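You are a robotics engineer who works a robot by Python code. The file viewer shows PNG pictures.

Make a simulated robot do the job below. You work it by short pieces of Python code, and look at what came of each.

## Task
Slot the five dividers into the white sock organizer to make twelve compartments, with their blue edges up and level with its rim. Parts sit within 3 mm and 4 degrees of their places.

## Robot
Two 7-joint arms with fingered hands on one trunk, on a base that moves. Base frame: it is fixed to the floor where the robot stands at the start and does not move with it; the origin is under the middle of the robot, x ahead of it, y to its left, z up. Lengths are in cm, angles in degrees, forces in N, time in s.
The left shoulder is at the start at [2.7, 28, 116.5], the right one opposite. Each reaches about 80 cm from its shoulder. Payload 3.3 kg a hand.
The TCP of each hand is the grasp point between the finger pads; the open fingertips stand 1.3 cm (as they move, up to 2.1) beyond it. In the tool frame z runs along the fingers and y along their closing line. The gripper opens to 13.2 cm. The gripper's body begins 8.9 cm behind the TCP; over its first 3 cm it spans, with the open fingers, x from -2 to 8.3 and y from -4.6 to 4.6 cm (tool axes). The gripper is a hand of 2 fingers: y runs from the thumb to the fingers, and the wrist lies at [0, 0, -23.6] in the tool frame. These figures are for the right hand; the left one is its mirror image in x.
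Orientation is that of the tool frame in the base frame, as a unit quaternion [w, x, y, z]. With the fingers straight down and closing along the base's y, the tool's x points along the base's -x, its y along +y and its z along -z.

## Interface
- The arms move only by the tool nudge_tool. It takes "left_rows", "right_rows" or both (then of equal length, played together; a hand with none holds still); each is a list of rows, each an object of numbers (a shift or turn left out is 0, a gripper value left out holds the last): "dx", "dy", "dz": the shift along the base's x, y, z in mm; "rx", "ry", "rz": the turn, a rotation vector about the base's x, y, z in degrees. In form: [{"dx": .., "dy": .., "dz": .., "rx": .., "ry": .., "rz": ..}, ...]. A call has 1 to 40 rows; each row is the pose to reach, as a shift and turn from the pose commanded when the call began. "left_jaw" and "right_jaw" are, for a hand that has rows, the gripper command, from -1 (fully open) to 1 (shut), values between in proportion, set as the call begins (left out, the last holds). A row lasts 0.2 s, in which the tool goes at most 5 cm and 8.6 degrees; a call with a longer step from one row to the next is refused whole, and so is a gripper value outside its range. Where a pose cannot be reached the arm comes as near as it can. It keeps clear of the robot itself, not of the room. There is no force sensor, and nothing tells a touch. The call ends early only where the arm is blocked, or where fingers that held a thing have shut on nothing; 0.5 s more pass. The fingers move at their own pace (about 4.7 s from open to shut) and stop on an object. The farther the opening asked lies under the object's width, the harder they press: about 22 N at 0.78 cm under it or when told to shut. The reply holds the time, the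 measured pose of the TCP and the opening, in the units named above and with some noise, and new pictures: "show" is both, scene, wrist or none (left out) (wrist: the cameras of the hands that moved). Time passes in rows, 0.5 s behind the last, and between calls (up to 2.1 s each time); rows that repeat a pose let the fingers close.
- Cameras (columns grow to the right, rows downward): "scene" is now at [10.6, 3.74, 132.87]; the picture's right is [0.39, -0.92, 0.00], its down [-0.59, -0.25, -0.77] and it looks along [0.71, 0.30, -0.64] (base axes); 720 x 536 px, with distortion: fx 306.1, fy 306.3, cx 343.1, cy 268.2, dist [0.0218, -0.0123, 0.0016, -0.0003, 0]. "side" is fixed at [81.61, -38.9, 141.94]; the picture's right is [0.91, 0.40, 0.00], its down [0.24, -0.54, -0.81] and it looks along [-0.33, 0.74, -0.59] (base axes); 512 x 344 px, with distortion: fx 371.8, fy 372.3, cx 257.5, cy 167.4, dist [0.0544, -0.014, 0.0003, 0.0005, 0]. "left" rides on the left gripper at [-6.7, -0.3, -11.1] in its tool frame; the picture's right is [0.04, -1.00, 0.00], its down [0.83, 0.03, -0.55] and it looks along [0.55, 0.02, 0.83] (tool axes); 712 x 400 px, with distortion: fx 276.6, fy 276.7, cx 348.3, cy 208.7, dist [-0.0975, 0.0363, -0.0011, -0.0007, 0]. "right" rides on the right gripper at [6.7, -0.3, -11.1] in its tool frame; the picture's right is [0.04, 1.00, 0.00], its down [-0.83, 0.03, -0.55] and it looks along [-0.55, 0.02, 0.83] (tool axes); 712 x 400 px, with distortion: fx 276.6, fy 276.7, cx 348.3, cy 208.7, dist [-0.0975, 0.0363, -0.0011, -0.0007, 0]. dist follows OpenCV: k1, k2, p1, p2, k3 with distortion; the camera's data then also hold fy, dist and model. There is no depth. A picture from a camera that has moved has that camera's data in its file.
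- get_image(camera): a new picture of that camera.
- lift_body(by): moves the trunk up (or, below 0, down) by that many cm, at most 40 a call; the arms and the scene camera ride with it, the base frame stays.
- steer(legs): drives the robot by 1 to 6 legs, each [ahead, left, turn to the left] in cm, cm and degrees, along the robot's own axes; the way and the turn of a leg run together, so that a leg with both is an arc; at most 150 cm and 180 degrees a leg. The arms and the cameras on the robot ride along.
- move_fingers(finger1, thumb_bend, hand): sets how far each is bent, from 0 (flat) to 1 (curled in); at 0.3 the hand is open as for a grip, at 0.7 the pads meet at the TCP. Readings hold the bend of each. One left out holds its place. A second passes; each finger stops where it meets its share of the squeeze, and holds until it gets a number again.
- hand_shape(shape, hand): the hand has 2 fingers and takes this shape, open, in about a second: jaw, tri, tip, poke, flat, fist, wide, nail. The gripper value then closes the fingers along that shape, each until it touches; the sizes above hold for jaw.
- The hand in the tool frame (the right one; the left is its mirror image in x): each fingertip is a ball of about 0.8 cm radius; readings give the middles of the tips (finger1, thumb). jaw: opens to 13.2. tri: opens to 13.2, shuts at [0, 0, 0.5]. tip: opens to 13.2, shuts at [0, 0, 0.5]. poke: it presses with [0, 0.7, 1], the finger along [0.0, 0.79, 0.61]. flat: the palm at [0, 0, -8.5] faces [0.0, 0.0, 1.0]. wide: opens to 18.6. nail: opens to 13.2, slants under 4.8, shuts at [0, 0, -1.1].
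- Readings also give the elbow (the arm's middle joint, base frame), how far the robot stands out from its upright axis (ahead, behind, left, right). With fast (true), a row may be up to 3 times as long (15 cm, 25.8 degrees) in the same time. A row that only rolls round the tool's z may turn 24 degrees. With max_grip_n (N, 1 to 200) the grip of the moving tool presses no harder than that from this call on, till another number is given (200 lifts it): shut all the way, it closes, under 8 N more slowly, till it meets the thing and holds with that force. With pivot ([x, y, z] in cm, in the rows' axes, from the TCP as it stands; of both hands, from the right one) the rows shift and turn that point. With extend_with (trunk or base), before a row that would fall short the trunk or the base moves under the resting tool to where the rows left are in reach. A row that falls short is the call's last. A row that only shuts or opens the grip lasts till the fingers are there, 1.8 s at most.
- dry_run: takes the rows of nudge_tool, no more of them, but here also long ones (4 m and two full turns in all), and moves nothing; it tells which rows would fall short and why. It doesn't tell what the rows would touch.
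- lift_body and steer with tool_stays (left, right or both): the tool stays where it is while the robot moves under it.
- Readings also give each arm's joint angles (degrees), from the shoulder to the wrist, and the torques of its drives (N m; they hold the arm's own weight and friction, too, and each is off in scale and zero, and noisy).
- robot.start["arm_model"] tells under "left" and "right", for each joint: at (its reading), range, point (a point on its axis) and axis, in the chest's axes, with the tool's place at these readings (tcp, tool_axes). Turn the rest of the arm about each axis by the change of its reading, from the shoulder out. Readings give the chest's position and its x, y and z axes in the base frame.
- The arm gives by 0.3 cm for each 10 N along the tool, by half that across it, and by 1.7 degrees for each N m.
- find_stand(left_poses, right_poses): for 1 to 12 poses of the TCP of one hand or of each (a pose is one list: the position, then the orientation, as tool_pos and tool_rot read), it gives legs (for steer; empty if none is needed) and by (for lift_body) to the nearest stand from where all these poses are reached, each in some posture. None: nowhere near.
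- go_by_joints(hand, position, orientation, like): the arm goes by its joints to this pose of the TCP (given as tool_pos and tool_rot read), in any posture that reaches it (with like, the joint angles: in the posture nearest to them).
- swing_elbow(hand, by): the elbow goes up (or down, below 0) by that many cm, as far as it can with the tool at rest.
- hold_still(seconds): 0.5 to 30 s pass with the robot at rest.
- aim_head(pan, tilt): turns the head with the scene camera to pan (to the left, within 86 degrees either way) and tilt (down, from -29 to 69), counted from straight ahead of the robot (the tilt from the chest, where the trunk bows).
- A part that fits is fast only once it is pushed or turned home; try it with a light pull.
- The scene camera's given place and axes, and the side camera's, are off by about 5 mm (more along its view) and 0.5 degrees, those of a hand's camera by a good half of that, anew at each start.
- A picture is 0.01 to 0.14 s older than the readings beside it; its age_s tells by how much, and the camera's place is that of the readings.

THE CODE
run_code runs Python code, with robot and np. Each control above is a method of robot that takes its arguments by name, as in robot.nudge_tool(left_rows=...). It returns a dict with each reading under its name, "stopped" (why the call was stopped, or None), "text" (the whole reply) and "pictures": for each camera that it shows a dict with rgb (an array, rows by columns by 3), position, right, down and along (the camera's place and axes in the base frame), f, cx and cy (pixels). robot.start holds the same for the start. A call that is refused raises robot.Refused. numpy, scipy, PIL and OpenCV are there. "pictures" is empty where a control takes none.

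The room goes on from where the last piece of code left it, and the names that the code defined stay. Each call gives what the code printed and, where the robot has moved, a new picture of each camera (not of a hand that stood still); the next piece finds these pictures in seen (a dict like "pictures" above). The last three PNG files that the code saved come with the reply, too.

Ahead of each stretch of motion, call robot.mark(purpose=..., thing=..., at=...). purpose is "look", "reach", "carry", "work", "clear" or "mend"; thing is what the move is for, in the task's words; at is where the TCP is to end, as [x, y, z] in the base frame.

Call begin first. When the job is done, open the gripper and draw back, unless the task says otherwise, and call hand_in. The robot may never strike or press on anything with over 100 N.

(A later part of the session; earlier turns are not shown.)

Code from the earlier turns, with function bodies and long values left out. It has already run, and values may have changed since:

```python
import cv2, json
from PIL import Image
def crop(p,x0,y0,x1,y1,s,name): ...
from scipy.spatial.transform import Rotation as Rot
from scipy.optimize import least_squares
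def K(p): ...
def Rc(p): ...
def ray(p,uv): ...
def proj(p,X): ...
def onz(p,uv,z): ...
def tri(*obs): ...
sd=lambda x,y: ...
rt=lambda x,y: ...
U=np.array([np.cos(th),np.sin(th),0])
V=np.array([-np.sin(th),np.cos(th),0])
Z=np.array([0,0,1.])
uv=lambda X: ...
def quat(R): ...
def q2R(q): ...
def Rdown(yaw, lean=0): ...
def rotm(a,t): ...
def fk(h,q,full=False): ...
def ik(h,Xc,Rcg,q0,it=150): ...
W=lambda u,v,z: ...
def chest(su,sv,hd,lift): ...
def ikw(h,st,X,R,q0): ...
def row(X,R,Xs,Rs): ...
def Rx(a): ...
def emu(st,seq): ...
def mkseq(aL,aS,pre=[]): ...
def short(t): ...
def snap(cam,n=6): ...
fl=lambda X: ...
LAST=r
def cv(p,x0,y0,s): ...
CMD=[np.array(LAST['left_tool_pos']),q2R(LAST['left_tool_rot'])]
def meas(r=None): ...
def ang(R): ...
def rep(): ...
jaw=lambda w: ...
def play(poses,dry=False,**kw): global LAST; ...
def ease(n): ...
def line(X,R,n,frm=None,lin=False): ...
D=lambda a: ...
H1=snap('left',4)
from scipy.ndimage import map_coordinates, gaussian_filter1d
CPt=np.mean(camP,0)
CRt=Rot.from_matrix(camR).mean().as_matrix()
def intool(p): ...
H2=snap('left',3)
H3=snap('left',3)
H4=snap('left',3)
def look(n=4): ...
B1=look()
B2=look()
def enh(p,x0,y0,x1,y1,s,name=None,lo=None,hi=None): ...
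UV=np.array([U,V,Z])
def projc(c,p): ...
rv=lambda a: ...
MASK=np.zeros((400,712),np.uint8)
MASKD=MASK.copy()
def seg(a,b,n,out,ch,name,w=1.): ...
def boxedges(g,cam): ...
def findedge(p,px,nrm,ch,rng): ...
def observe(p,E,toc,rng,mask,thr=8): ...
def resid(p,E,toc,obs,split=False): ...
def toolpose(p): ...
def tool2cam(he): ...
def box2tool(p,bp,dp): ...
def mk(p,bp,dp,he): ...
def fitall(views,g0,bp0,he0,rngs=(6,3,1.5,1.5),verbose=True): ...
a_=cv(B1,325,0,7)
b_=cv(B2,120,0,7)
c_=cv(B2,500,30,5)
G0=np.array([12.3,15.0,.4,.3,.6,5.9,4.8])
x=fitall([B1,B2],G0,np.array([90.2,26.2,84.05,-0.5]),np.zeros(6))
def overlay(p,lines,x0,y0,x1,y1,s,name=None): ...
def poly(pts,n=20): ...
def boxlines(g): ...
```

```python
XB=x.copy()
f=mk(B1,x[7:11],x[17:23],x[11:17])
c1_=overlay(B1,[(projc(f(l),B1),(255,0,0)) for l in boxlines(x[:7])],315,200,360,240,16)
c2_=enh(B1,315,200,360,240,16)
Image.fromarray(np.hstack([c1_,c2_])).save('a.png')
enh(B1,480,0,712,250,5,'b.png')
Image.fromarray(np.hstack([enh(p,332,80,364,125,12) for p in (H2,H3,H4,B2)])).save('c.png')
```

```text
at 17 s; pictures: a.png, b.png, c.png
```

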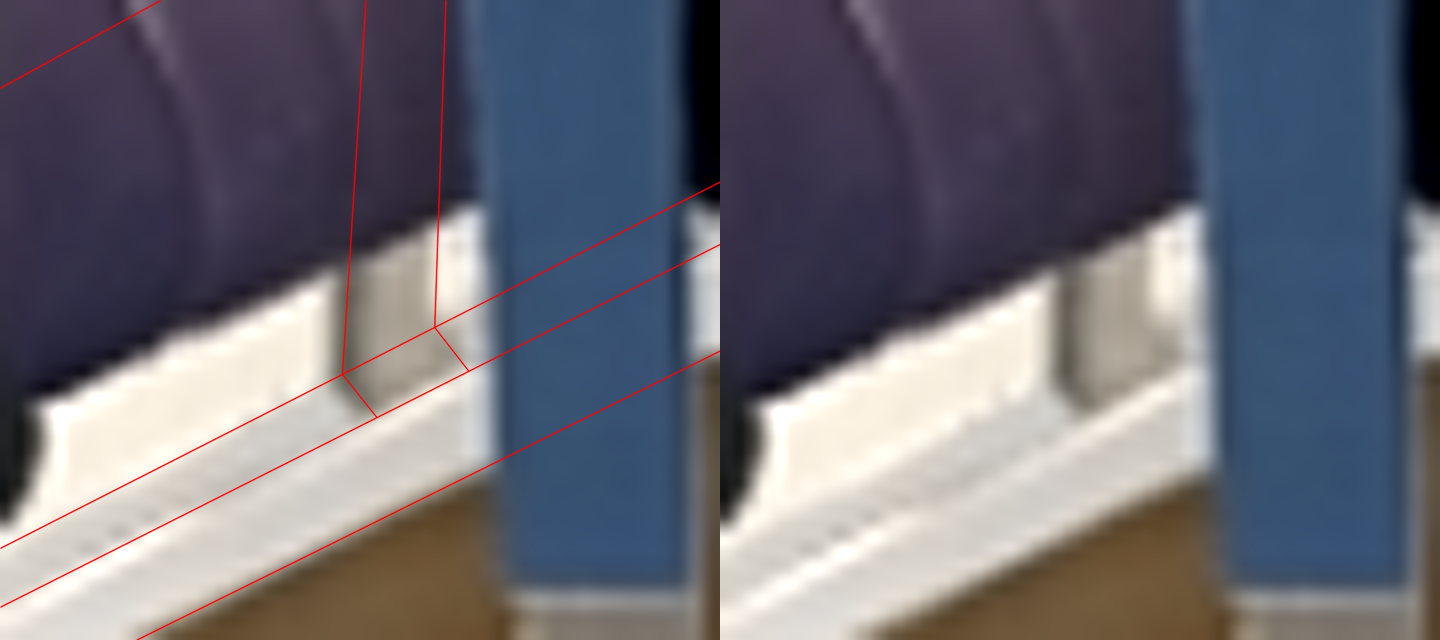

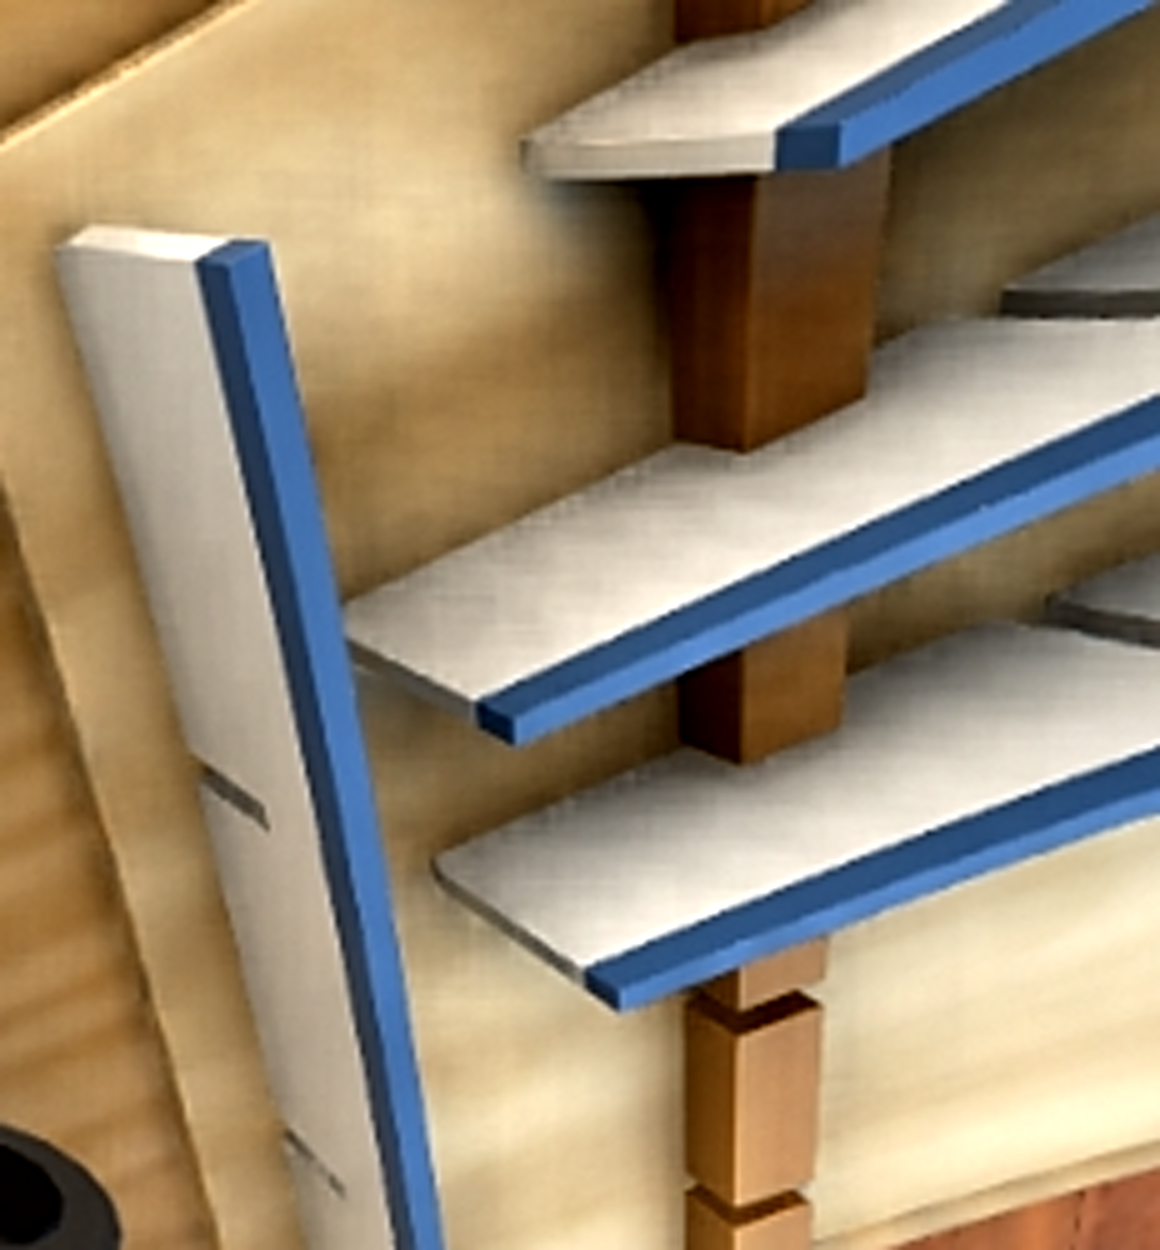

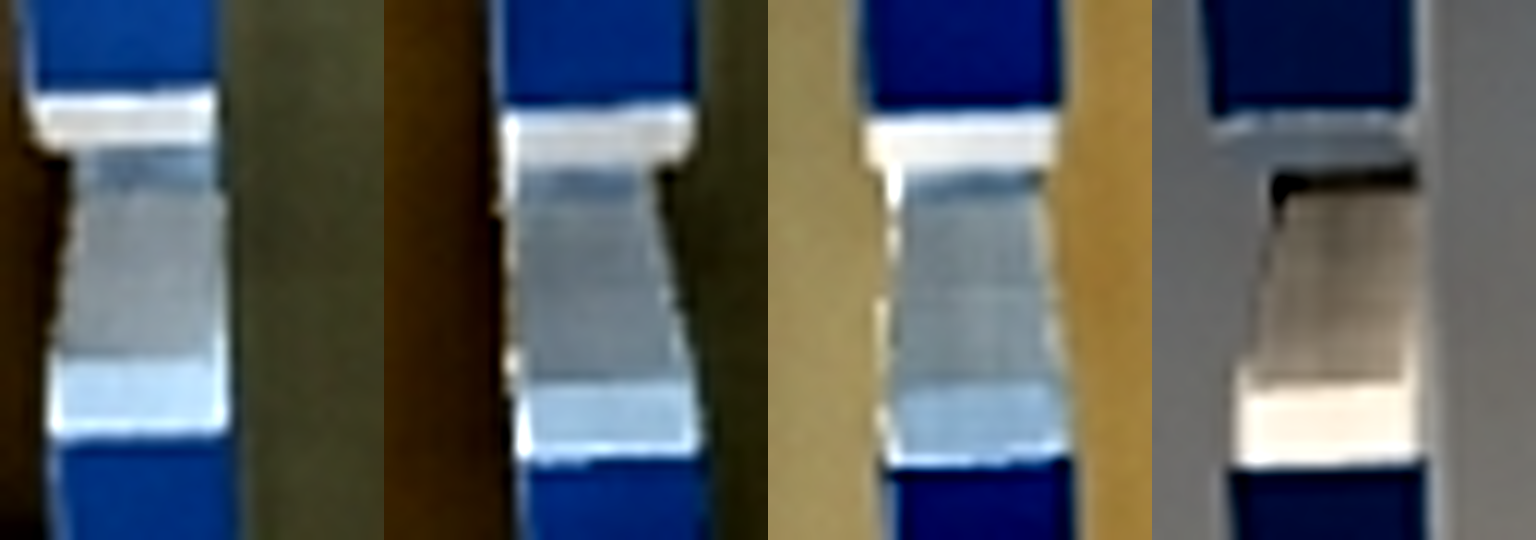

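```python
BL=(1,0,-.6)   # blue is dark in this mix
def shortedges(dg,su):
    L,Tk,li=dg;E=[]
    ends=[-L,-su-li,-su+li,-li,li,su-li,su+li,L]
    for i in range(4):
        a,b=ends[2*i],ends[2*i+1]
        for s in (-1,1):E.append(seg((a+.2,s*Tk/2,0),(b-.2,s*Tk/2,0),30,(0,-s,0),0,f't{i}{s}',.5))
        E.append(seg((a,-.1,0),(a,.1,0),3,(1,0,0),0,f'a{i}'));E.append(seg((b,-.1,0),(b,.1,0),3,(-1,0,0),0,f'b{i}'))
    return E
def d2t(dp): return rv([0,0,dp[5]])@rv([0,dp[4],0])@rv([dp[3],0,0]),dp[:3]
def dcam(dp,he):
    M,t=d2t(dp);f=tool2cam(he);return lambda Q:f(Q@M.T+t)
def fitshort(p,dp0,dg,he,su,free=False,pitch=None,mask=MASK):
    x=np.r_[dp0,dg]
    for rng in (7,3,1.5):
        O=observe(p,shortedges(x[6:],su),dcam(x[:6],he),rng,mask,5)
        def F(x):
            r=resid(p,shortedges(x[6:],su),dcam(x[:6],he),O)/.3;r=np.sign(r)*np.sqrt(2*(np.sqrt(1+r*r)-1))
            return np.r_[r,(x[3]-dp0[3])/.01,(x[6:]-dg)/(.3 if free else np.array([.005,.05,.05])),0 if pitch is None else (x[4]-pitch)/.05]
        s=least_squares(F,x);x=s.x
    print(x,'+-',np.sqrt(np.diag(np.linalg.inv(s.jac.T@s.jac))));print('   ',{k:(len(v),round(float(np.median(v)),2)) for k,v in resid(p,shortedges(x[6:],su),dcam(x[:6],he),O,True).items()})
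    return x
he=XB[11:17];su=XB[5]
B3=look(6)
fitshort(H1,[1.7,.07,3.9,0,0,0],[11.7,.5,.45],he,su,True,0.0,None)
fitshort(H2,[1.05,.15,-2.1,0,0,0],[11.7,.5,.45],he,su,True,0.0,None)
for p in (H3,H4,B1,B2,B3):xd=fitshort(p,[1.1,0,-2.1,0,0,0],[11.7,.5,.45],he,su,True)
```

```text
[ 1.686  0.176  3.96  -0.     0.    -0.069 11.685  0.446  0.464] +- [0.009 0.003 0.02  0.01  0.049 0.028 0.032 0.006 0.005]
    {'t0-1': (14, -0.15), 't01': (18, -0.09), 'b0': (3, -0.02), 't1-1': (30, -0.01), 't11': (30, 0.06), 'a1': (3, 0.1), 'b1': (3, 0.12), 't2-1': (24, -0.02), 't21': (30, -0.1), 'a2': (3, 0.01), 'b2': (3, -0.5), 't3-1': (26, 0.11), 't31': (30, 0.15), 'a3': (3, -0.22), 'b3': (3, -0.01)}
[ 1.107  0.037 -1.929 -0.     0.001 -0.099 11.683  0.486  0.451] +- [0.006 0.002 0.011 0.01  0.048 0.022 0.034 0.004 0.004]
    {'t0-1': (9, -0.1), 't01': (12, -0.01), 'b0': (3, 0.14), 't1-1': (28, -0.06), 't11': (30, -0.0), 'a1': (3, 0.13), 'b1': (3, 0.07), 't2-1': (16, 0.23), 't21': (30, -0.02), 'a2': (3, -0.21), 'b2': (3, -0.61), 't3-1': (30, 0.01), 't31': (25, 0.02), 'a3': (3, -0.3), 'b3': (3, -0.0)}
[ 1.117 -0.197 -2.105 -0.    -0.422 -0.022 11.642  0.482  0.454] +- [0.009 0.002 0.017 0.01  0.15  0.021 0.053 0.005 0.004]
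    {'t0-1': (11, 0.14), 't01': (12, 0.07), 'b0': (3, 0.12), 't1-1': (15, -0.17), 't11': (18, -0.04), 'a1': (3, 0.12), 'b1': (3, -0.04), 't2-1': (14, 0.01), 't21': (30, -0.16), 'a2': (3, -0.12), 'b2': (3, -0.4), 't3-1': (30, 0.0), 't31': (30, 0.09), 'a3': (3, -0.21), 'b3': (3, -0.0)}
[ 1.12  -0.138 -2.126 -0.    -0.696 -0.075 11.678  0.495  0.457] +- [0.009 0.002 0.017 0.01  0.148 0.02  0.053 0.004 0.003]
    {'t0-1': (12, 0.06), 't01': (12, 0.14), 'b0': (3, 0.04), 't1-1': (16, -0.02), 't11': (17, 0.03), 'a1': (3, 0.08), 'b1': (3, 0.06), 't2-1': (30, -0.02), 't21': (30, -0.01), 'a2': (3, -0.1), 'b2': (3, -0.28), 't3-1': (30, -0.08), 't31': (30, 0.07), 'a3': (3, -0.22), 'b3': (3, -0.0)}
[ 1.103 -0.053 -2.15   0.    -0.851  0.006 11.611  0.514  0.455] +- [0.009 0.002 0.017 0.01  0.149 0.019 0.055 0.004 0.003]
    {'t0-1': (12, 0.03), 't01': (12, 0.0), 'b0': (3, -0.07), 't1-1': (16, 0.05), 't11': (17, 0.01), 'a1': (3, -0.07), 'b1': (3, 0.18), 't2-1': (30, -0.03), 't21': (30, 0.03), 'a2': (3, 0.22), 'b2': (3, -0.16), 't3-1': (30, -0.01), 't31': (30, -0.04), 'a3': (3, -0.22), 'b3': (2, -0.01)}
[ 1.101 -0.029 -2.154  0.    -0.887  0.03  11.702  0.517  0.456] +- [0.009 0.002 0.017 0.01  0.143 0.019 0.051 0.004 0.003]
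    {'t0-1': (12, 0.09), 't01': (12, 0.03), 'b0': (3, -0.04), 't1-1': (16, -0.02), 't11': (17, -0.01), 'a1': (3, -0.07), 'b1': (3, 0.11), 't2-1': (30, -0.01), 't21': (24, 0.02), 'a2': (3, 0.19), 'b2': (3, -0.12), 't3-1': (30, -0.05), 't31': (30, -0.06), 'a3': (3, -0.2), 'b3': (3, -0.0)}
[ 1.102 -0.029 -2.154  0.    -0.883  0.032 11.701  0.517  0.456] +- [0.009 0.002 0.017 0.01  0.143 0.019 0.051 0.004 0.003]
    {'t0-1': (12, 0.08), 't01': (12, 0.02), 'b0': (3, -0.04), 't1-1': (16, -0.02), 't11': (17, -0.02), 'a1': (3, -0.07), 'b1': (3, 0.11), 't2-1': (30, -0.01), 't21': (26, 0.03), 'a2': (3, 0.19), 'b2': (3, -0.12), 't3-1': (30, -0.04), 't31': (30, -0.07), 'a3': (3, -0.2), 'b3': (3, -0.0)}
at 17 s; pictures: none, as the robot has not moved
```

```python
GB=XB[:7].copy();BP=XB[7:11].copy();HE=XB[11:17].copy()
def fitbox(p,mask=MASKD,skip=(),verbose=False,extra=None):
    global BP
    cam=uv(p['position'])-BP[:3];x=np.r_[BP,np.zeros(6)]
    E=[e for e in boxedges(GB,cam) if not e['name'].startswith(tuple(skip))] if skip else boxedges(GB,cam)
    if extra:E=extra(E,cam)
    for rng in (6,3,1.5):
        O=observe(p,E,mk(p,x[:4],x[4:],HE),rng,mask)
        def F(x):
            r=resid(p,E,mk(p,x[:4],x[4:],HE),O)/.4;r=np.sign(r)*np.sqrt(np.log1p(r*r)) if rng<4 else np.sign(r)*np.sqrt(2*(np.sqrt(1+r*r)-1))
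            return np.r_[r,(x[:4]-BP)/[.3,.3,.05,1],x[4:]/np.array([.03]*3+[.1]*3)]
        x=least_squares(F,x).x
    rr=resid(p,E,mk(p,x[:4],x[4:],HE),O,True);al=np.concatenate(list(rr.values()))
    print('box',x[:4],'dp',x[4:],'n',len(al),'mad %.2f'%np.median(np.abs(al)))
    if verbose:print({k:(len(v),round(float(np.median(v)),2)) for k,v in rr.items()})
    p['b2t']=box2tool(p,x[:4],x[4:]);p['bx']=x
    return p['b2t']
def rollfrom(p,dp,px,depth):
    q=dict(p);q['position']=CPt+HE[:3];q['right'],q['down'],q['along']=CRt@rv(HE[3:]).T
    o,d=ray(q,px);dp=dp.copy();dp[3]=0;M,t=d2t(dp);o=M.T@(o-t);d=M.T@d;Q=o+d*(depth-o[2])/d[2]
    return -np.degrees(np.arctan2(Q[1],depth)),Q,M@Q+t
def inbox(p,dp):
    Mb,tb=p['b2t'];M,t=d2t(dp);return Mb.T@M,Mb.T@(t-tb)
def report(p,dp,L,slot,a):
    # errors in the slot frame: x along the divider, y across (tool y), z up
    M,t=inbox(p,dp);Ms=rv([0,0,a])@np.diag([1.,-1,-1])
    for n,Q in (('+x bottom',(L,0,5)),('-x bottom',(-L,0,5)),('+x top',(L,0,0)),('-x top',(-L,0,0))):
        e=Ms.T@(M@Q+t-slot)-[Q[0],0,0];print('  ',n,'along %.3f across %.3f height over rim %.3f'%(e[0],e[1],-e[2]))
    print('   rot',np.degrees(Rot.from_matrix(Ms.T@M).as_rotvec()))
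def goal(p,dp,slot,a,h,pitch=0,roll=0,off=(0,0),yaw=0):
    # commanded pose that brings the middle of the lower edge to height h over the rim
    Ms0=rv([0,0,a])@np.diag([1.,-1,-1]);Ms=Ms0@rv([0,0,yaw])@rv([0,pitch,0])@rv([roll,0,0])
    ts=slot+np.array([0,0,h])+Ms0@[off[0],off[1],0]-Ms@[0,0,5]
    Mb,tb=p['b2t'];M,t=d2t(dp)
    Md=Mb@Ms@M.T;td=Mb@ts+tb-Md@t
    Xc,Rc_=p['cmd'];return Xc+Rc_@td,Rc_@Md
DG=np.array([11.68,.5,.455])
dp=fitshort(B3,[1.1,0,-2.1,0,0,0],DG,HE,su)[:6]
ro,Q,PIN=rollfrom(B3,dp,(347.9,95.5),2.55);print(ro,Q,PIN);dp[3]=ro
fitbox(B3);slot=np.array([0,4.815,0]);report(B3,dp,11.68,slot,180)
Xg,Rg=goal(B3,dp,slot,180,0.6,pitch=-0.7)
print(uv(Xg-CMD[0]),uv(np.degrees(Rot.from_matrix(Rg@CMD[1].T).as_rotvec())))
play(line(Xg,Rg,4))
B4=look()
dp=fitshort(B4,dp,DG,HE,su)[:6];dp[3]=rollfrom(B4,dp,(347.9,95.5),2.55)[0]
fitbox(B4);report(B4,dp,11.68,slot,180)
Image.fromarray(np.hstack([enh(p,332,80,364,125,12) for p in (B3,B4)])).save('c.png')
```

```text
[ 1.103 -0.029 -2.15   0.    -0.836  0.029 11.68   0.517  0.456] +- [0.007 0.002 0.014 0.01  0.087 0.019 0.005 0.004 0.003]
    {'t0-1': (12, 0.09), 't01': (12, 0.03), 'b0': (3, -0.05), 't1-1': (16, -0.01), 't11': (17, -0.02), 'a1': (3, -0.07), 'b1': (3, 0.13), 't2-1': (30, -0.01), 't21': (25, 0.02), 'a2': (3, 0.17), 'b2': (3, -0.16), 't3-1': (30, -0.04), 't31': (30, -0.07), 'a3': (3, -0.15), 'b3': (3, 0.03)}
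1.3822297080258767 [-5.516 -0.062  2.55 ] [-4.449 -0.093  0.319]
box [90.133 26.187 84.068 -0.574] dp [-0.     0.     0.005  0.045 -0.016 -0.001] n 211 mad 0.09
   +x bottom along 0.242 across -0.314 height over rim 1.628
   -x bottom along 0.246 across -0.193 height over rim 2.051
   +x top along 0.333 across -0.183 height over rim 6.626
   -x top along 0.337 across -0.062 height over rim 7.049
   rot [ 1.507 -1.042 -0.283]
[ 0.258  0.175 -1.243] [ 1.51   0.334 -0.278]
t 18.3 stop None uv [91.338 30.981 87.36 ] a 179.64 err [-0.12   0.006  0.003] rot err [ 0.288 -0.105 -0.089] w 0.44
  q [47.2, 126.2, -103.1, 73.5, -46.3, 35.8, -134.8] tau [-3.35, 9.14, 2.01, -3.12, -0.03, -0.15, -0.07] tips [[0.03, 0.61, 0.4], [0.07, -0.98, 0.26]] chest [10.39, 23.45, 116.38]
[ 1.104 -0.028 -2.148  1.382 -0.824  0.022 11.68   0.518  0.456] +- [0.007 0.002 0.014 0.01  0.087 0.019 0.005 0.004 0.003]
    {'t0-1': (12, 0.09), 't01': (12, 0.02), 'b0': (3, -0.04), 't1-1': (16, -0.0), 't11': (17, -0.0), 'a1': (3, -0.05), 'b1': (3, 0.14), 't2-1': (30, -0.07), 't21': (26, 0.05), 'a2': (3, 0.18), 'b2': (3, -0.18), 't3-1': (30, -0.03), 't31': (30, -0.06), 'a3': (3, -0.16), 'b3': (3, 0.03)}
box [90.103 26.207 83.981 -0.584] dp [-0.     0.001 -0.026  0.056 -0.026 -0.001] n 186 mad 0.08
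   +x bottom along 0.032 across -0.060 height over rim 0.429
   -x bottom along 0.033 across 0.036 height over rim 0.674
   +x top along 0.084 across -0.086 height over rim 5.428
   -x top along 0.086 across 0.010 height over rim 5.673
   rot [-0.297 -0.601 -0.238]
at 18 s; pictures: scene, left, side, c.png
```

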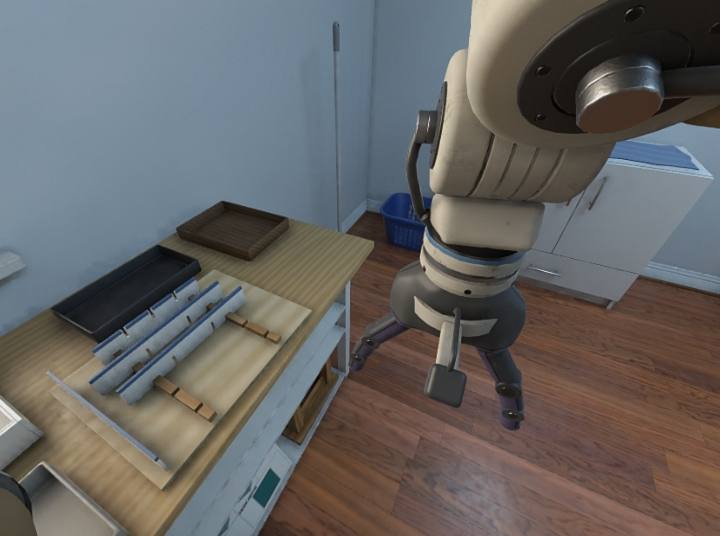

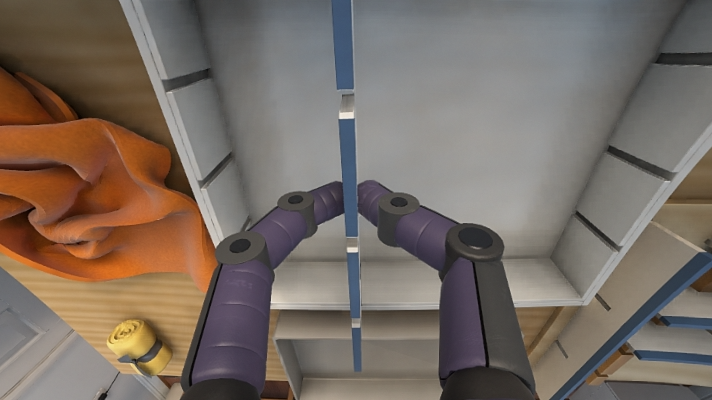

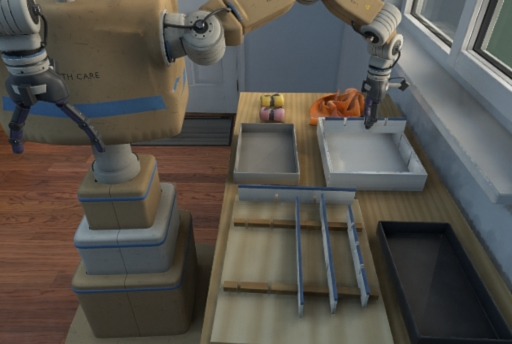

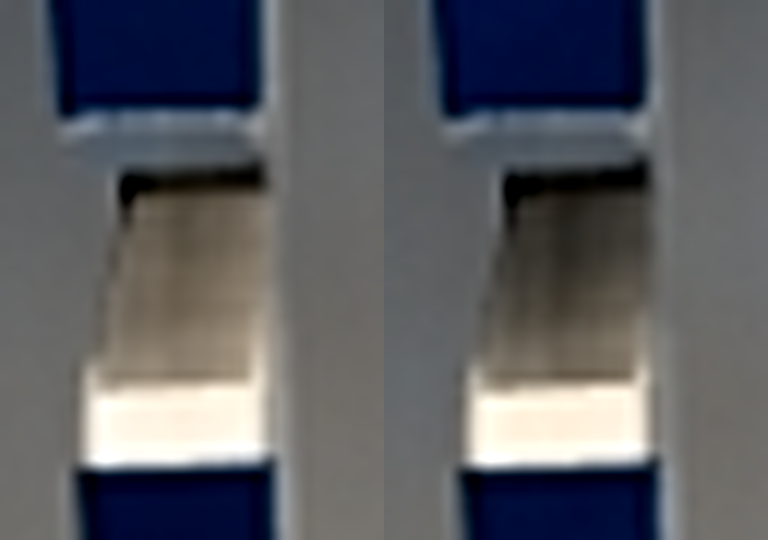

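```python
import io,contextlib
def quiet(f,*a,**k):
    with contextlib.redirect_stdout(io.StringIO()):return f(*a,**k)
def rollpin(dp,PIN):
    d=dp.copy();d[3]=0;M,t=d2t(d);Q=M.T@(PIN-t);return -np.degrees(np.arctan2(Q[1],Q[2]))
M,t=d2t(dp);PIN=M@np.array([-1.1,0,2.5])+t;print(PIN)
def chk():
    global dp,Bc
    Bc=look();dp=quiet(fitshort,Bc,dp,DG,HE,su)[:6];dp[3]=rollpin(dp,PIN);print('dp',dp)
    fitbox(Bc);report(Bc,dp,11.68,slot,180)
Bc=B4
play(line(*goal(Bc,dp,slot,180,0.27,pitch=-0.6,roll=-0.3),2))
chk()
```

```text
[-0.031 -0.09   0.335]
t 19.0 stop None uv [91.274 31.116 87.18 ] a 179.86 err [-0.216  0.134  0.105] rot err [ 0.171 -0.087  0.374] w 0.44
  q [47.4, 125.9, -103.4, 73.3, -46.1, 35.8, -134.7] tau [-3.29, 8.75, 1.99, -3.09, -0.07, -0.19, -0.08] tips [[0.03, 0.61, 0.4], [0.07, -0.98, 0.26]] chest [10.38, 23.46, 116.38]
dp [ 1.104 -0.028 -2.149  1.418 -0.827  0.026]
box [90.131 26.187 84.01  -0.468] dp [ 0.     0.    -0.016  0.01  -0.078 -0.002] n 184 mad 0.09
   +x bottom along -0.005 across -0.049 height over rim 0.234
   -x bottom along -0.003 across 0.044 height over rim 0.480
   +x top along 0.048 across -0.072 height over rim 5.234
   -x top along 0.049 across 0.021 height over rim 5.480
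   rot [-0.265 -0.603 -0.231]
at 19 s; pictures: scene, side
```

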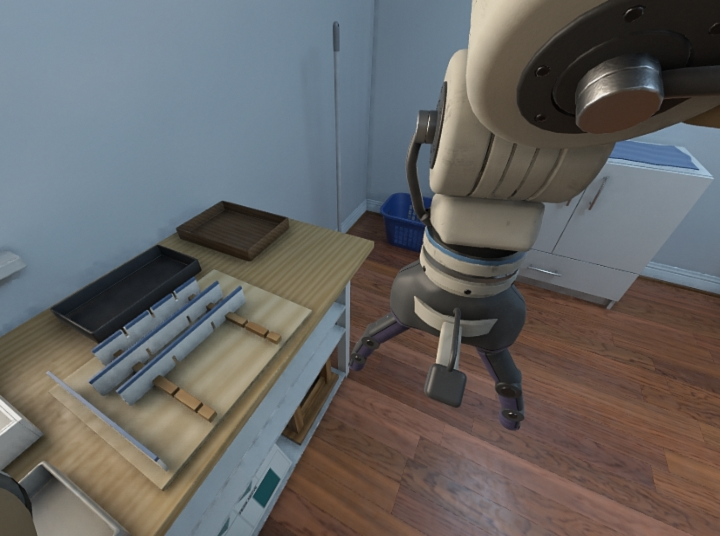

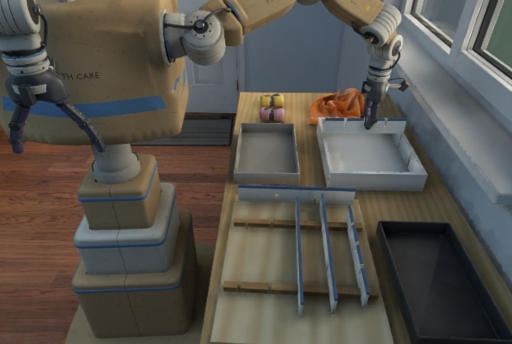

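```python
play(line(*goal(Bc,dp,slot,180,0.22,pitch=-0.6,roll=-0.27,yaw=0.05),1))
chk()
```

```text
t 19.6 stop None uv [91.26  31.133 87.06 ] a 179.28 err [-0.227  0.155  0.122] rot err [0.299 0.007 0.069] w 0.44
  q [47.4, 125.7, -103.7, 73.1, -45.8, 35.8, -135.2] tau [-3.67, 8.8, 2.2, -3.24, -0.18, -0.2, -0.06] tips [[0.03, 0.61, 0.4], [0.07, -0.98, 0.26]] chest [10.38, 23.46, 116.38]
dp [ 1.104 -0.028 -2.148  1.425 -0.827  0.029]
box [90.109 26.213 84.027 -0.504] dp [-0.     0.    -0.01   0.075 -0.071 -0.002] n 180 mad 0.10
   +x bottom along -0.025 across 0.113 height over rim 0.118
   -x bottom along -0.024 across -0.024 height over rim 0.340
   +x top along 0.022 across 0.089 height over rim 5.118
   -x top along 0.024 across -0.048 height over rim 5.340
   rot [-0.278 -0.545  0.336]
at 20 s; pictures: scene, side
```

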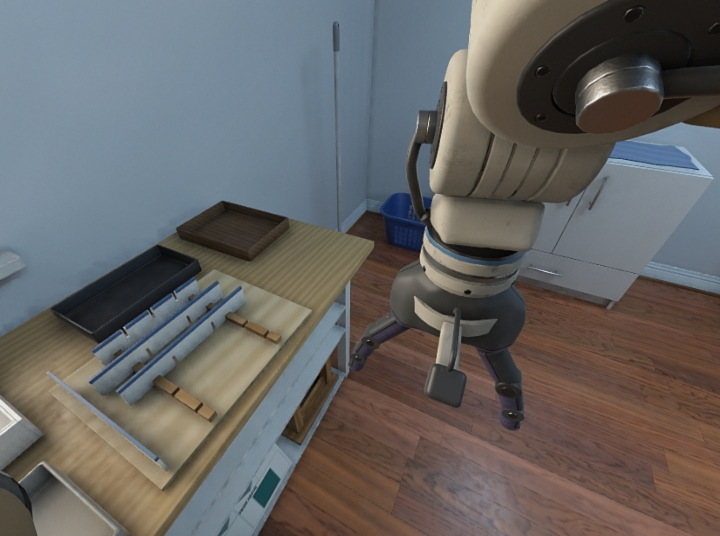

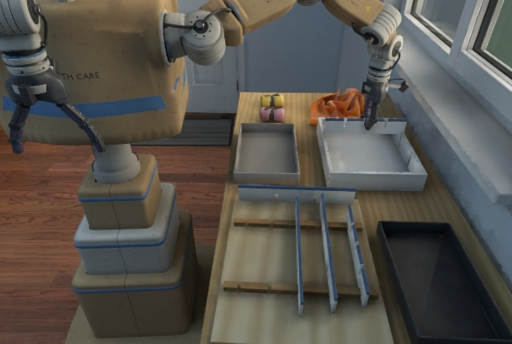

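```python
def ends(p,dp,L,slot,a):
    M,t=inbox(p,dp);Ms=rv([0,0,a])@np.diag([1.,-1,-1])
    return [(Ms.T@(M@Q+t-slot)-[Q[0],0,0])*[1,1,-1] for Q in ((L,0,5),(-L,0,5))]
def rel(al=0,ac=0,up=0,pitch=0,roll=0,yaw=0,frm=None):
    X,R=frm or CMD;ex=R[:,0]*[1,1,0];ex/=np.linalg.norm(ex);ey=np.cross(-Z,ex)
    Rn=R@rv([roll,pitch,yaw]);b=np.array([0,0,2.85])
    return X+al*ex+ac*ey+up*Z+R@b-Rn@b,Rn
play([rel(.02,-.11,0),rel(.02,-.11,-.1,pitch=-.3),rel(.02,-.11,-.25,pitch=-.6)])
chk()
```

```text
t 20.5 stop None uv [91.324 31.106 86.84 ] a 179.16 err [-0.111  0.237  0.152] rot err [ 0.17  -0.065 -0.035] w 0.44
  q [50.2, 126.0, -103.7, 73.4, -47.7, 33.6, -136.3] tau [-4.1, 8.54, 2.26, -2.82, -0.16, -0.2, -0.05] tips [[0.03, 0.61, 0.4], [0.07, -0.98, 0.26]] chest [10.29, 23.42, 116.61]
dp [ 1.104 -0.027 -2.149  1.445 -0.825  0.028]
box [90.168 26.208 84.039 -0.54 ] dp [ 0.    -0.    -0.005  0.033 -0.033 -0.001] n 178 mad 0.10
   +x bottom along -0.038 across 0.047 height over rim -0.267
   -x bottom along -0.034 across -0.079 height over rim 0.188
   +x top along 0.059 across 0.031 height over rim 4.732
   -x top along 0.064 across -0.095 height over rim 5.187
   rot [-0.189 -1.117  0.309]
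at 21 s; pictures: scene, side
```

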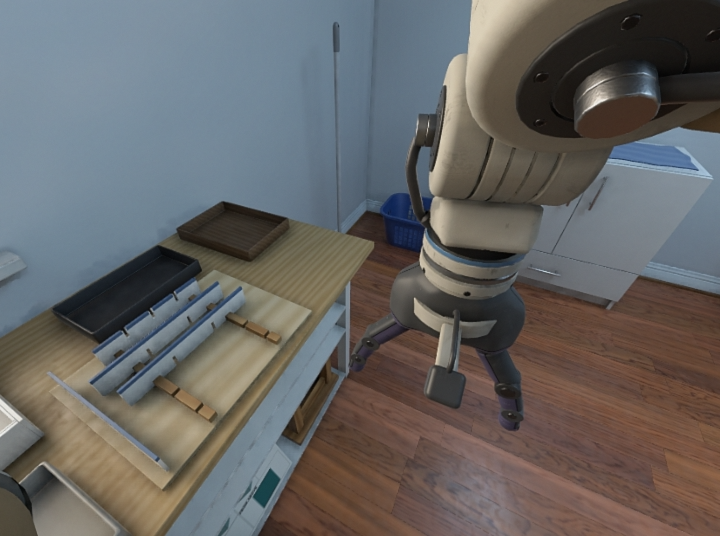

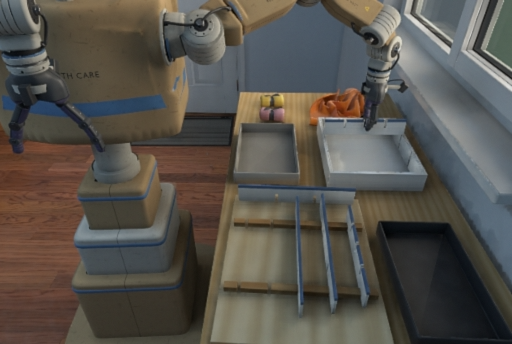

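```python
play([rel(.02,.02,-.1),rel(.03,.05,-.15),rel(.03,.05,-.35,pitch=.3),rel(.03,.05,-.6,pitch=.7)])
chk()
```

```text
t 21.6 stop None uv [91.393 31.142 86.34 ] a 179.28 err [-0.048  0.224  0.252] rot err [-0.062 -0.136  0.067] w 0.44
  q [50.7, 125.0, -105.0, 72.2, -47.2, 34.4, -136.5] tau [-3.51, 8.45, 1.72, -3.03, -0.11, -0.25, -0.12] tips [[0.03, 0.61, 0.4], [0.07, -0.98, 0.26]] chest [10.32, 23.4, 116.6]
dp [ 1.104 -0.014 -2.147  1.84  -0.785 -0.218]
box [90.164 26.238 84.062 -0.524] dp [ 0.    -0.001  0.003  0.005 -0.041 -0.001] n 174 mad 0.09
   +x bottom along -0.017 across 0.013 height over rim -0.684
   -x bottom along -0.016 across -0.011 height over rim -0.471
   +x top along 0.029 across 0.049 height over rim 4.316
   -x top along 0.030 across 0.025 height over rim 4.528
   rot [ 0.408 -0.522  0.061]
at 22 s; pictures: scene, left, side
```

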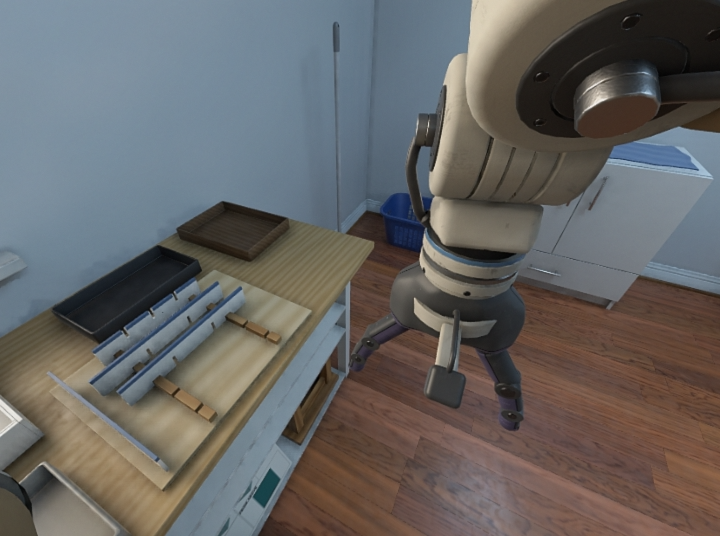

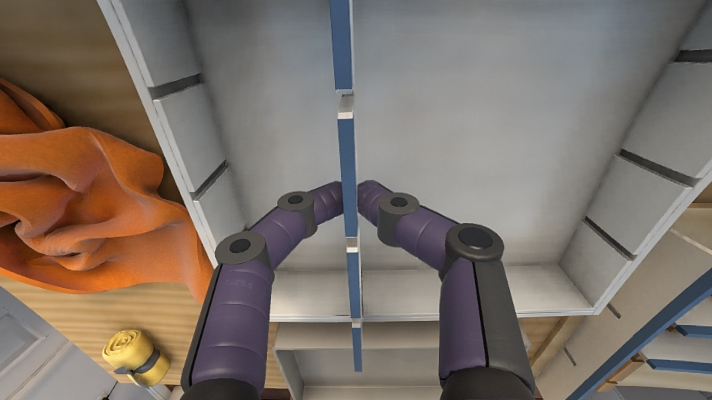

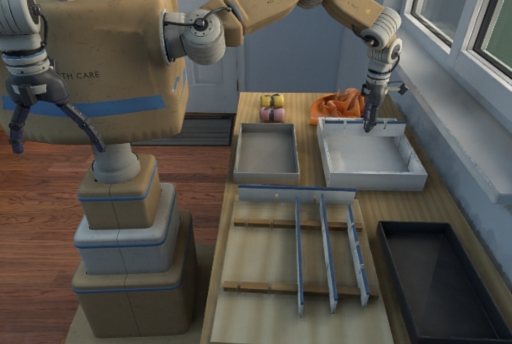

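```python
robot.mark(purpose='work',thing='first short divider',at=fl(CMD[0]-4.4*Z))
play(line(*rel(.01,-.03,-2.2,pitch=.45),4))
chk()
```

```text
t 22.6 stop None uv [91.287 31.121 83.99 ] a 179.17 err [-0.166  0.233  0.102] rot err [-0.201 -0.089 -0.049] w 0.45
  q [53.8, 122.3, -109.5, 70.2, -45.0, 34.0, -135.8] tau [-3.3, 7.54, 2.0, -3.2, -0.02, -0.2, -0.08] tips [[0.03, 0.61, 0.4], [0.07, -0.98, 0.26]] chest [10.3, 23.41, 116.6]
dp [ 1.105 -0.011 -2.144  1.843 -0.764 -0.063]
box [90.153 26.241 83.973 -0.583] dp [ 0.001  0.    -0.029  0.02   0.004 -0.   ] n 156 mad 0.09
   +x bottom along 0.008 across -0.029 height over rim -2.788
   -x bottom along 0.008 across -0.101 height over rim -2.798
   +x top along 0.005 across 0.021 height over rim 2.212
   -x top along 0.005 across -0.051 height over rim 2.202
   rot [0.575 0.027 0.178]
at 23 s; pictures: scene, left, side
```

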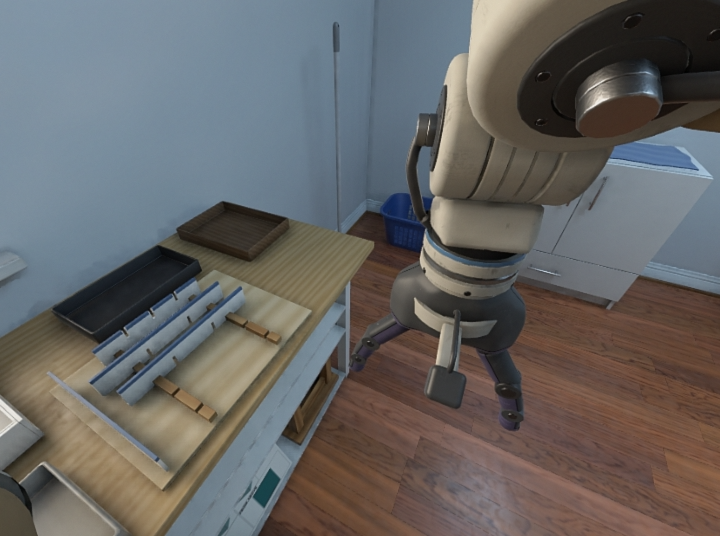

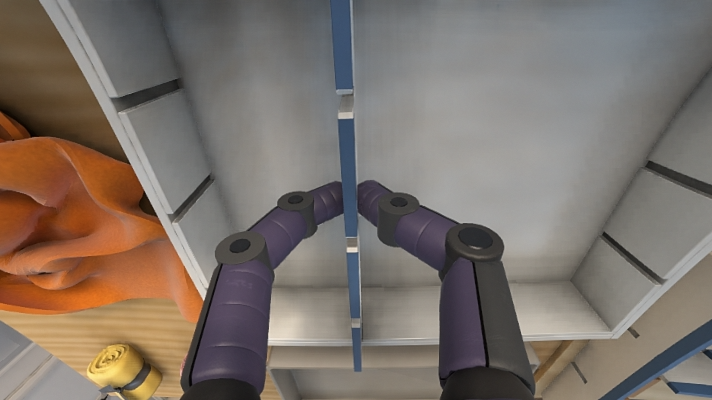

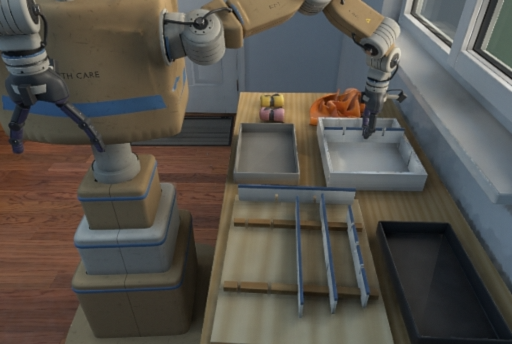

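```python
play(line(*rel(0,0.02,-2.4),5))
chk()
enh(Bc,260,300,450,400,7,'a.png')
```

```text
t 23.9 stop None uv [91.273 31.138 81.75 ] a 179.28 err [-0.181  0.23   0.262] rot err [-0.335 -0.18   0.063] w 0.45
  q [57.6, 120.1, -114.8, 68.8, -42.2, 32.8, -134.8] tau [-3.03, 5.64, 0.91, -2.73, 0.03, 0.05, -0.09] tips [[0.03, 0.61, 0.4], [0.07, -0.98, 0.26]] chest [10.35, 23.31, 116.65]
dp [ 1.113 -0.032 -2.169  1.441 -0.716 -0.24 ]
box [90.141 26.206 84.039 -0.562] dp [ 0.    -0.    -0.005 -0.119 -0.04  -0.003] n 134 mad 0.07
   +x bottom along 0.047 across -0.023 height over rim -4.993
   -x bottom along 0.048 across 0.007 height over rim -4.998
   +x top along 0.046 across -0.008 height over rim 0.007
   -x top along 0.046 across 0.021 height over rim 0.002
   rot [ 0.165  0.012 -0.073]
at 24 s; pictures: scene, left, side, a.png
```

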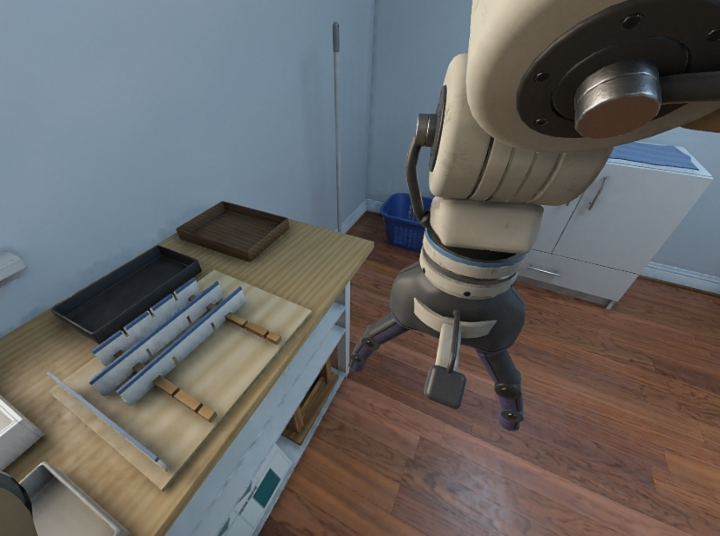

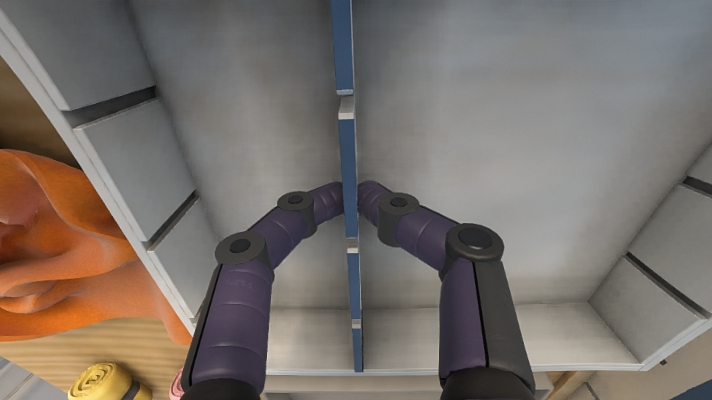

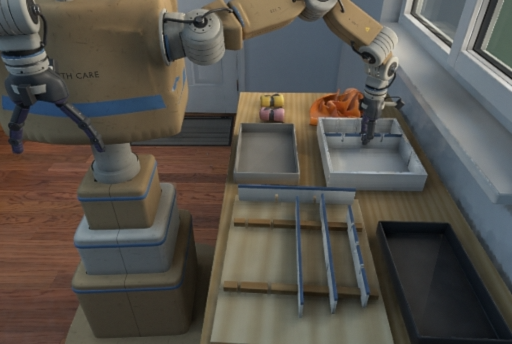

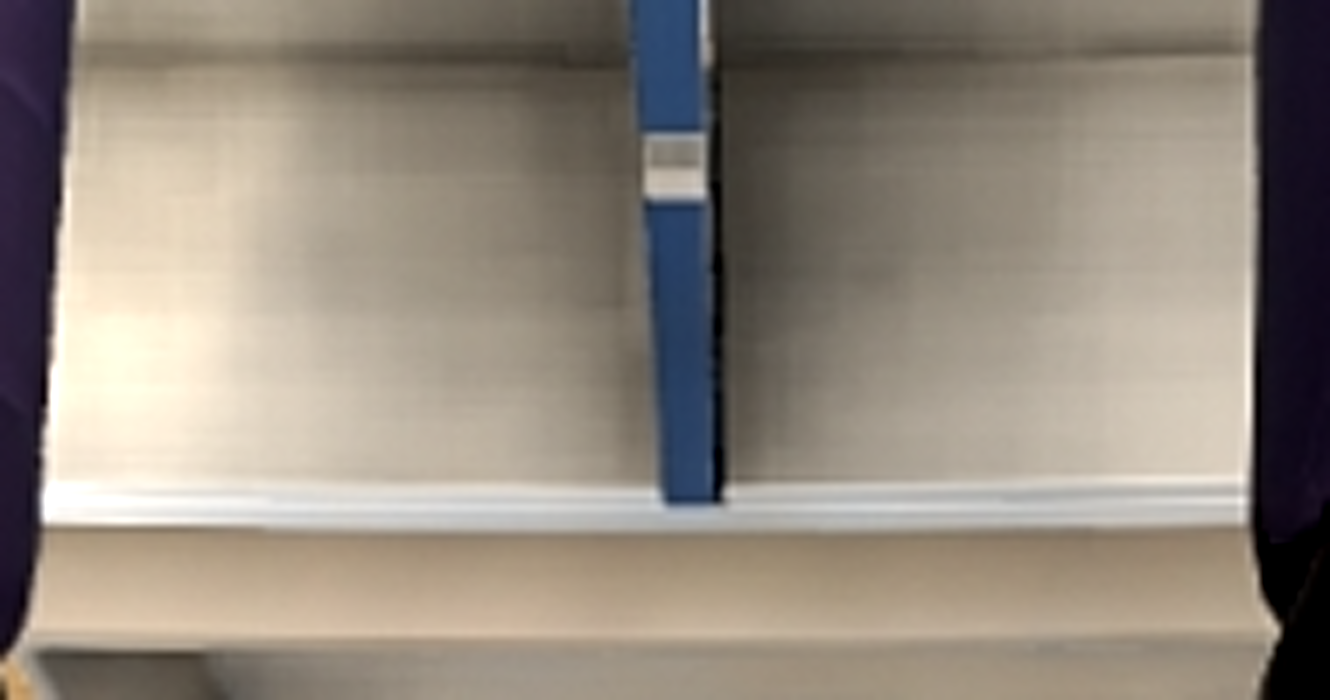

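```python
play([rel(0,0,-.25)])
chk()
play([rel(0,0,.3),rel(0,0,.62)])
chk()
```

```text
t 24.2 stop None uv [91.269 31.129 81.71 ] a 179.28 err [-0.184  0.22   0.472] rot err [-0.246 -0.315  0.061] w 0.48
  q [57.7, 119.9, -115.0, 68.7, -42.0, 32.8, -134.7] tau [-2.38, 4.91, 0.3, -1.75, 0.06, -0.07, -0.08] tips [[0.03, 0.61, 0.4], [0.07, -0.98, 0.26]] chest [10.31, 23.29, 116.65]
dp [ 1.118 -0.022 -2.203  1.618 -0.675 -0.19 ]
box [90.142 26.213 84.032 -0.56 ] dp [ 0.    -0.    -0.008 -0.092 -0.013 -0.002] n 133 mad 0.09
   +x bottom along 0.051 across -0.034 height over rim -4.998
   -x bottom along 0.051 across -0.021 height over rim -4.994
   +x top along 0.051 across -0.005 height over rim 0.002
   -x top along 0.051 across 0.008 height over rim 0.006
   rot [ 0.328 -0.01  -0.032]
t 25.1 stop None uv [91.343 31.098 81.9  ] a 179.17 err [-0.111  0.19   0.042] rot err [-0.224 -0.201 -0.051] w 0.47
  q [57.0, 120.2, -114.1, 69.1, -42.3, 32.8, -134.7] tau [-3.79, 7.15, 2.27, -2.65, -0.11, 0.19, -0.12] tips [[0.03, 0.61, 0.4], [0.07, -0.98, 0.26]] chest [10.37, 23.5, 116.56]
dp [ 1.108 -0.002 -2.149  2.103 -0.789 -0.167]
box [90.186 26.224 83.978 -0.655] dp [ 0.001  0.    -0.027 -0.07   0.049 -0.001] n 133 mad 0.06
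   +x bottom along -0.041 across -0.104 height over rim -4.894
   -x bottom along -0.041 across -0.123 height over rim -4.875
   +x top along -0.037 across -0.035 height over rim 0.106
   -x top along -0.037 across -0.054 height over rim 0.124
   rot [ 0.789 -0.044  0.046]
at 25 s; pictures: scene, side
```

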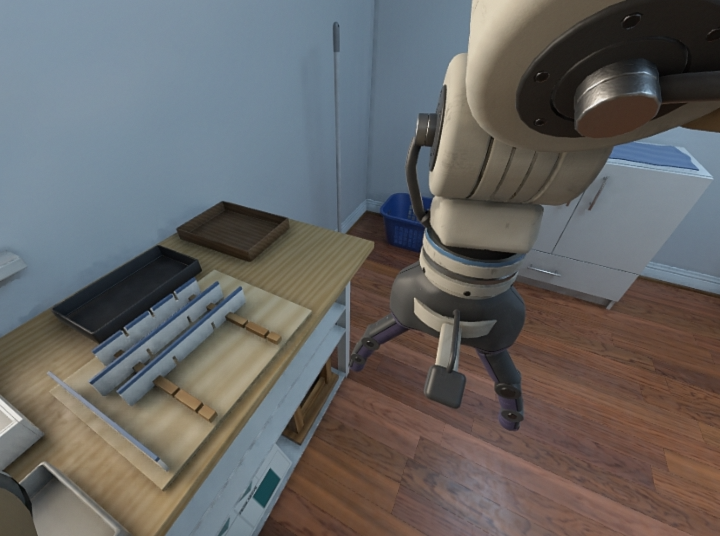

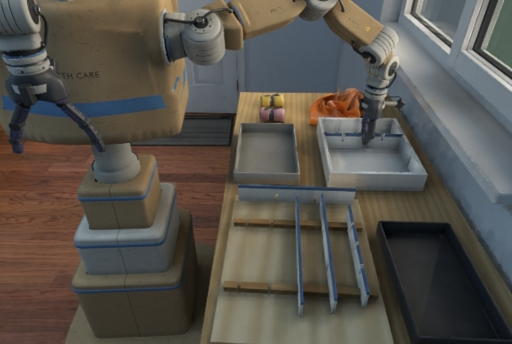

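```python
play([rel(0.03,0,-.4),rel(0.03,0,-.8),rel(0.03,0,-1.15)])
chk()
def force(tau0,tau1,q):
    X,Rt,ps,ax=fk('left',q,True);J=np.cross(ax,X-ps)/100
    return uv(np.array(LAST['chest axes']).T@np.linalg.lstsq(J,np.array(tau1)-tau0,rcond=None)[0])
print(force([-3.79, 7.15, 2.27, -2.65, -0.11, 0.0, -0.12],LAST['left_joint torques'],LAST['left_joint angles']))
play([rel(0,0,.7),rel(0,0,1.2)])
chk()
```

```text
t 26.0 stop None uv [91.355 31.05  81.54 ] a 179.28 err [-0.068  0.141  0.832] rot err [-0.246 -0.315  0.061] w 0.55
  q [58.3, 119.4, -116.1, 68.0, -41.3, 33.1, -134.4] tau [-1.79, 2.94, -0.94, -0.64, -0.18, -0.17, -0.11] tips [[0.03, 0.61, 0.4], [0.07, -0.98, 0.26]] chest [10.26, 23.19, 116.59]
dp [ 1.117 -0.005 -2.431  1.818 -0.473 -0.12 ]
box [90.195 26.188 84.007 -0.622] dp [ 0.001  0.    -0.017  0.029  0.016  0.   ] n 131 mad 0.07
   +x bottom along 0.056 across -0.060 height over rim -4.998
   -x bottom along 0.056 across -0.047 height over rim -5.046
   +x top along 0.045 across -0.007 height over rim 0.002
   -x top along 0.046 across 0.006 height over rim -0.047
   rot [ 0.605  0.119 -0.033]
[  1.458   2.677 -21.765]
t 26.7 stop None uv [91.292 31.001 82.09 ] a 179.17 err [-0.132  0.092  0.182] rot err [-0.336 -0.178 -0.049] w 0.48
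  q [56.4, 120.5, -113.9, 69.5, -42.0, 33.0, -134.4] tau [-3.6, 6.96, 1.66, -3.29, 0.02, 0.21, -0.12] tips [[0.03, 0.61, 0.4], [0.07, -0.98, 0.26]] chest [10.29, 23.51, 116.58]
dp [ 1.136 -0.062 -2.322  0.693 -1.029 -0.21 ]
box [90.121 26.184 83.995 -0.597] dp [ 0.     0.    -0.021 -0.03  -0.006 -0.001] n 137 mad 0.08
   +x bottom along 0.025 across -0.011 height over rim -4.589
   -x bottom along 0.026 across -0.019 height over rim -4.454
   +x top along 0.054 across -0.060 height over rim 0.411
   -x top along 0.055 across -0.068 height over rim 0.546
   rot [-0.561 -0.332  0.019]
at 27 s; pictures: scene, side
```

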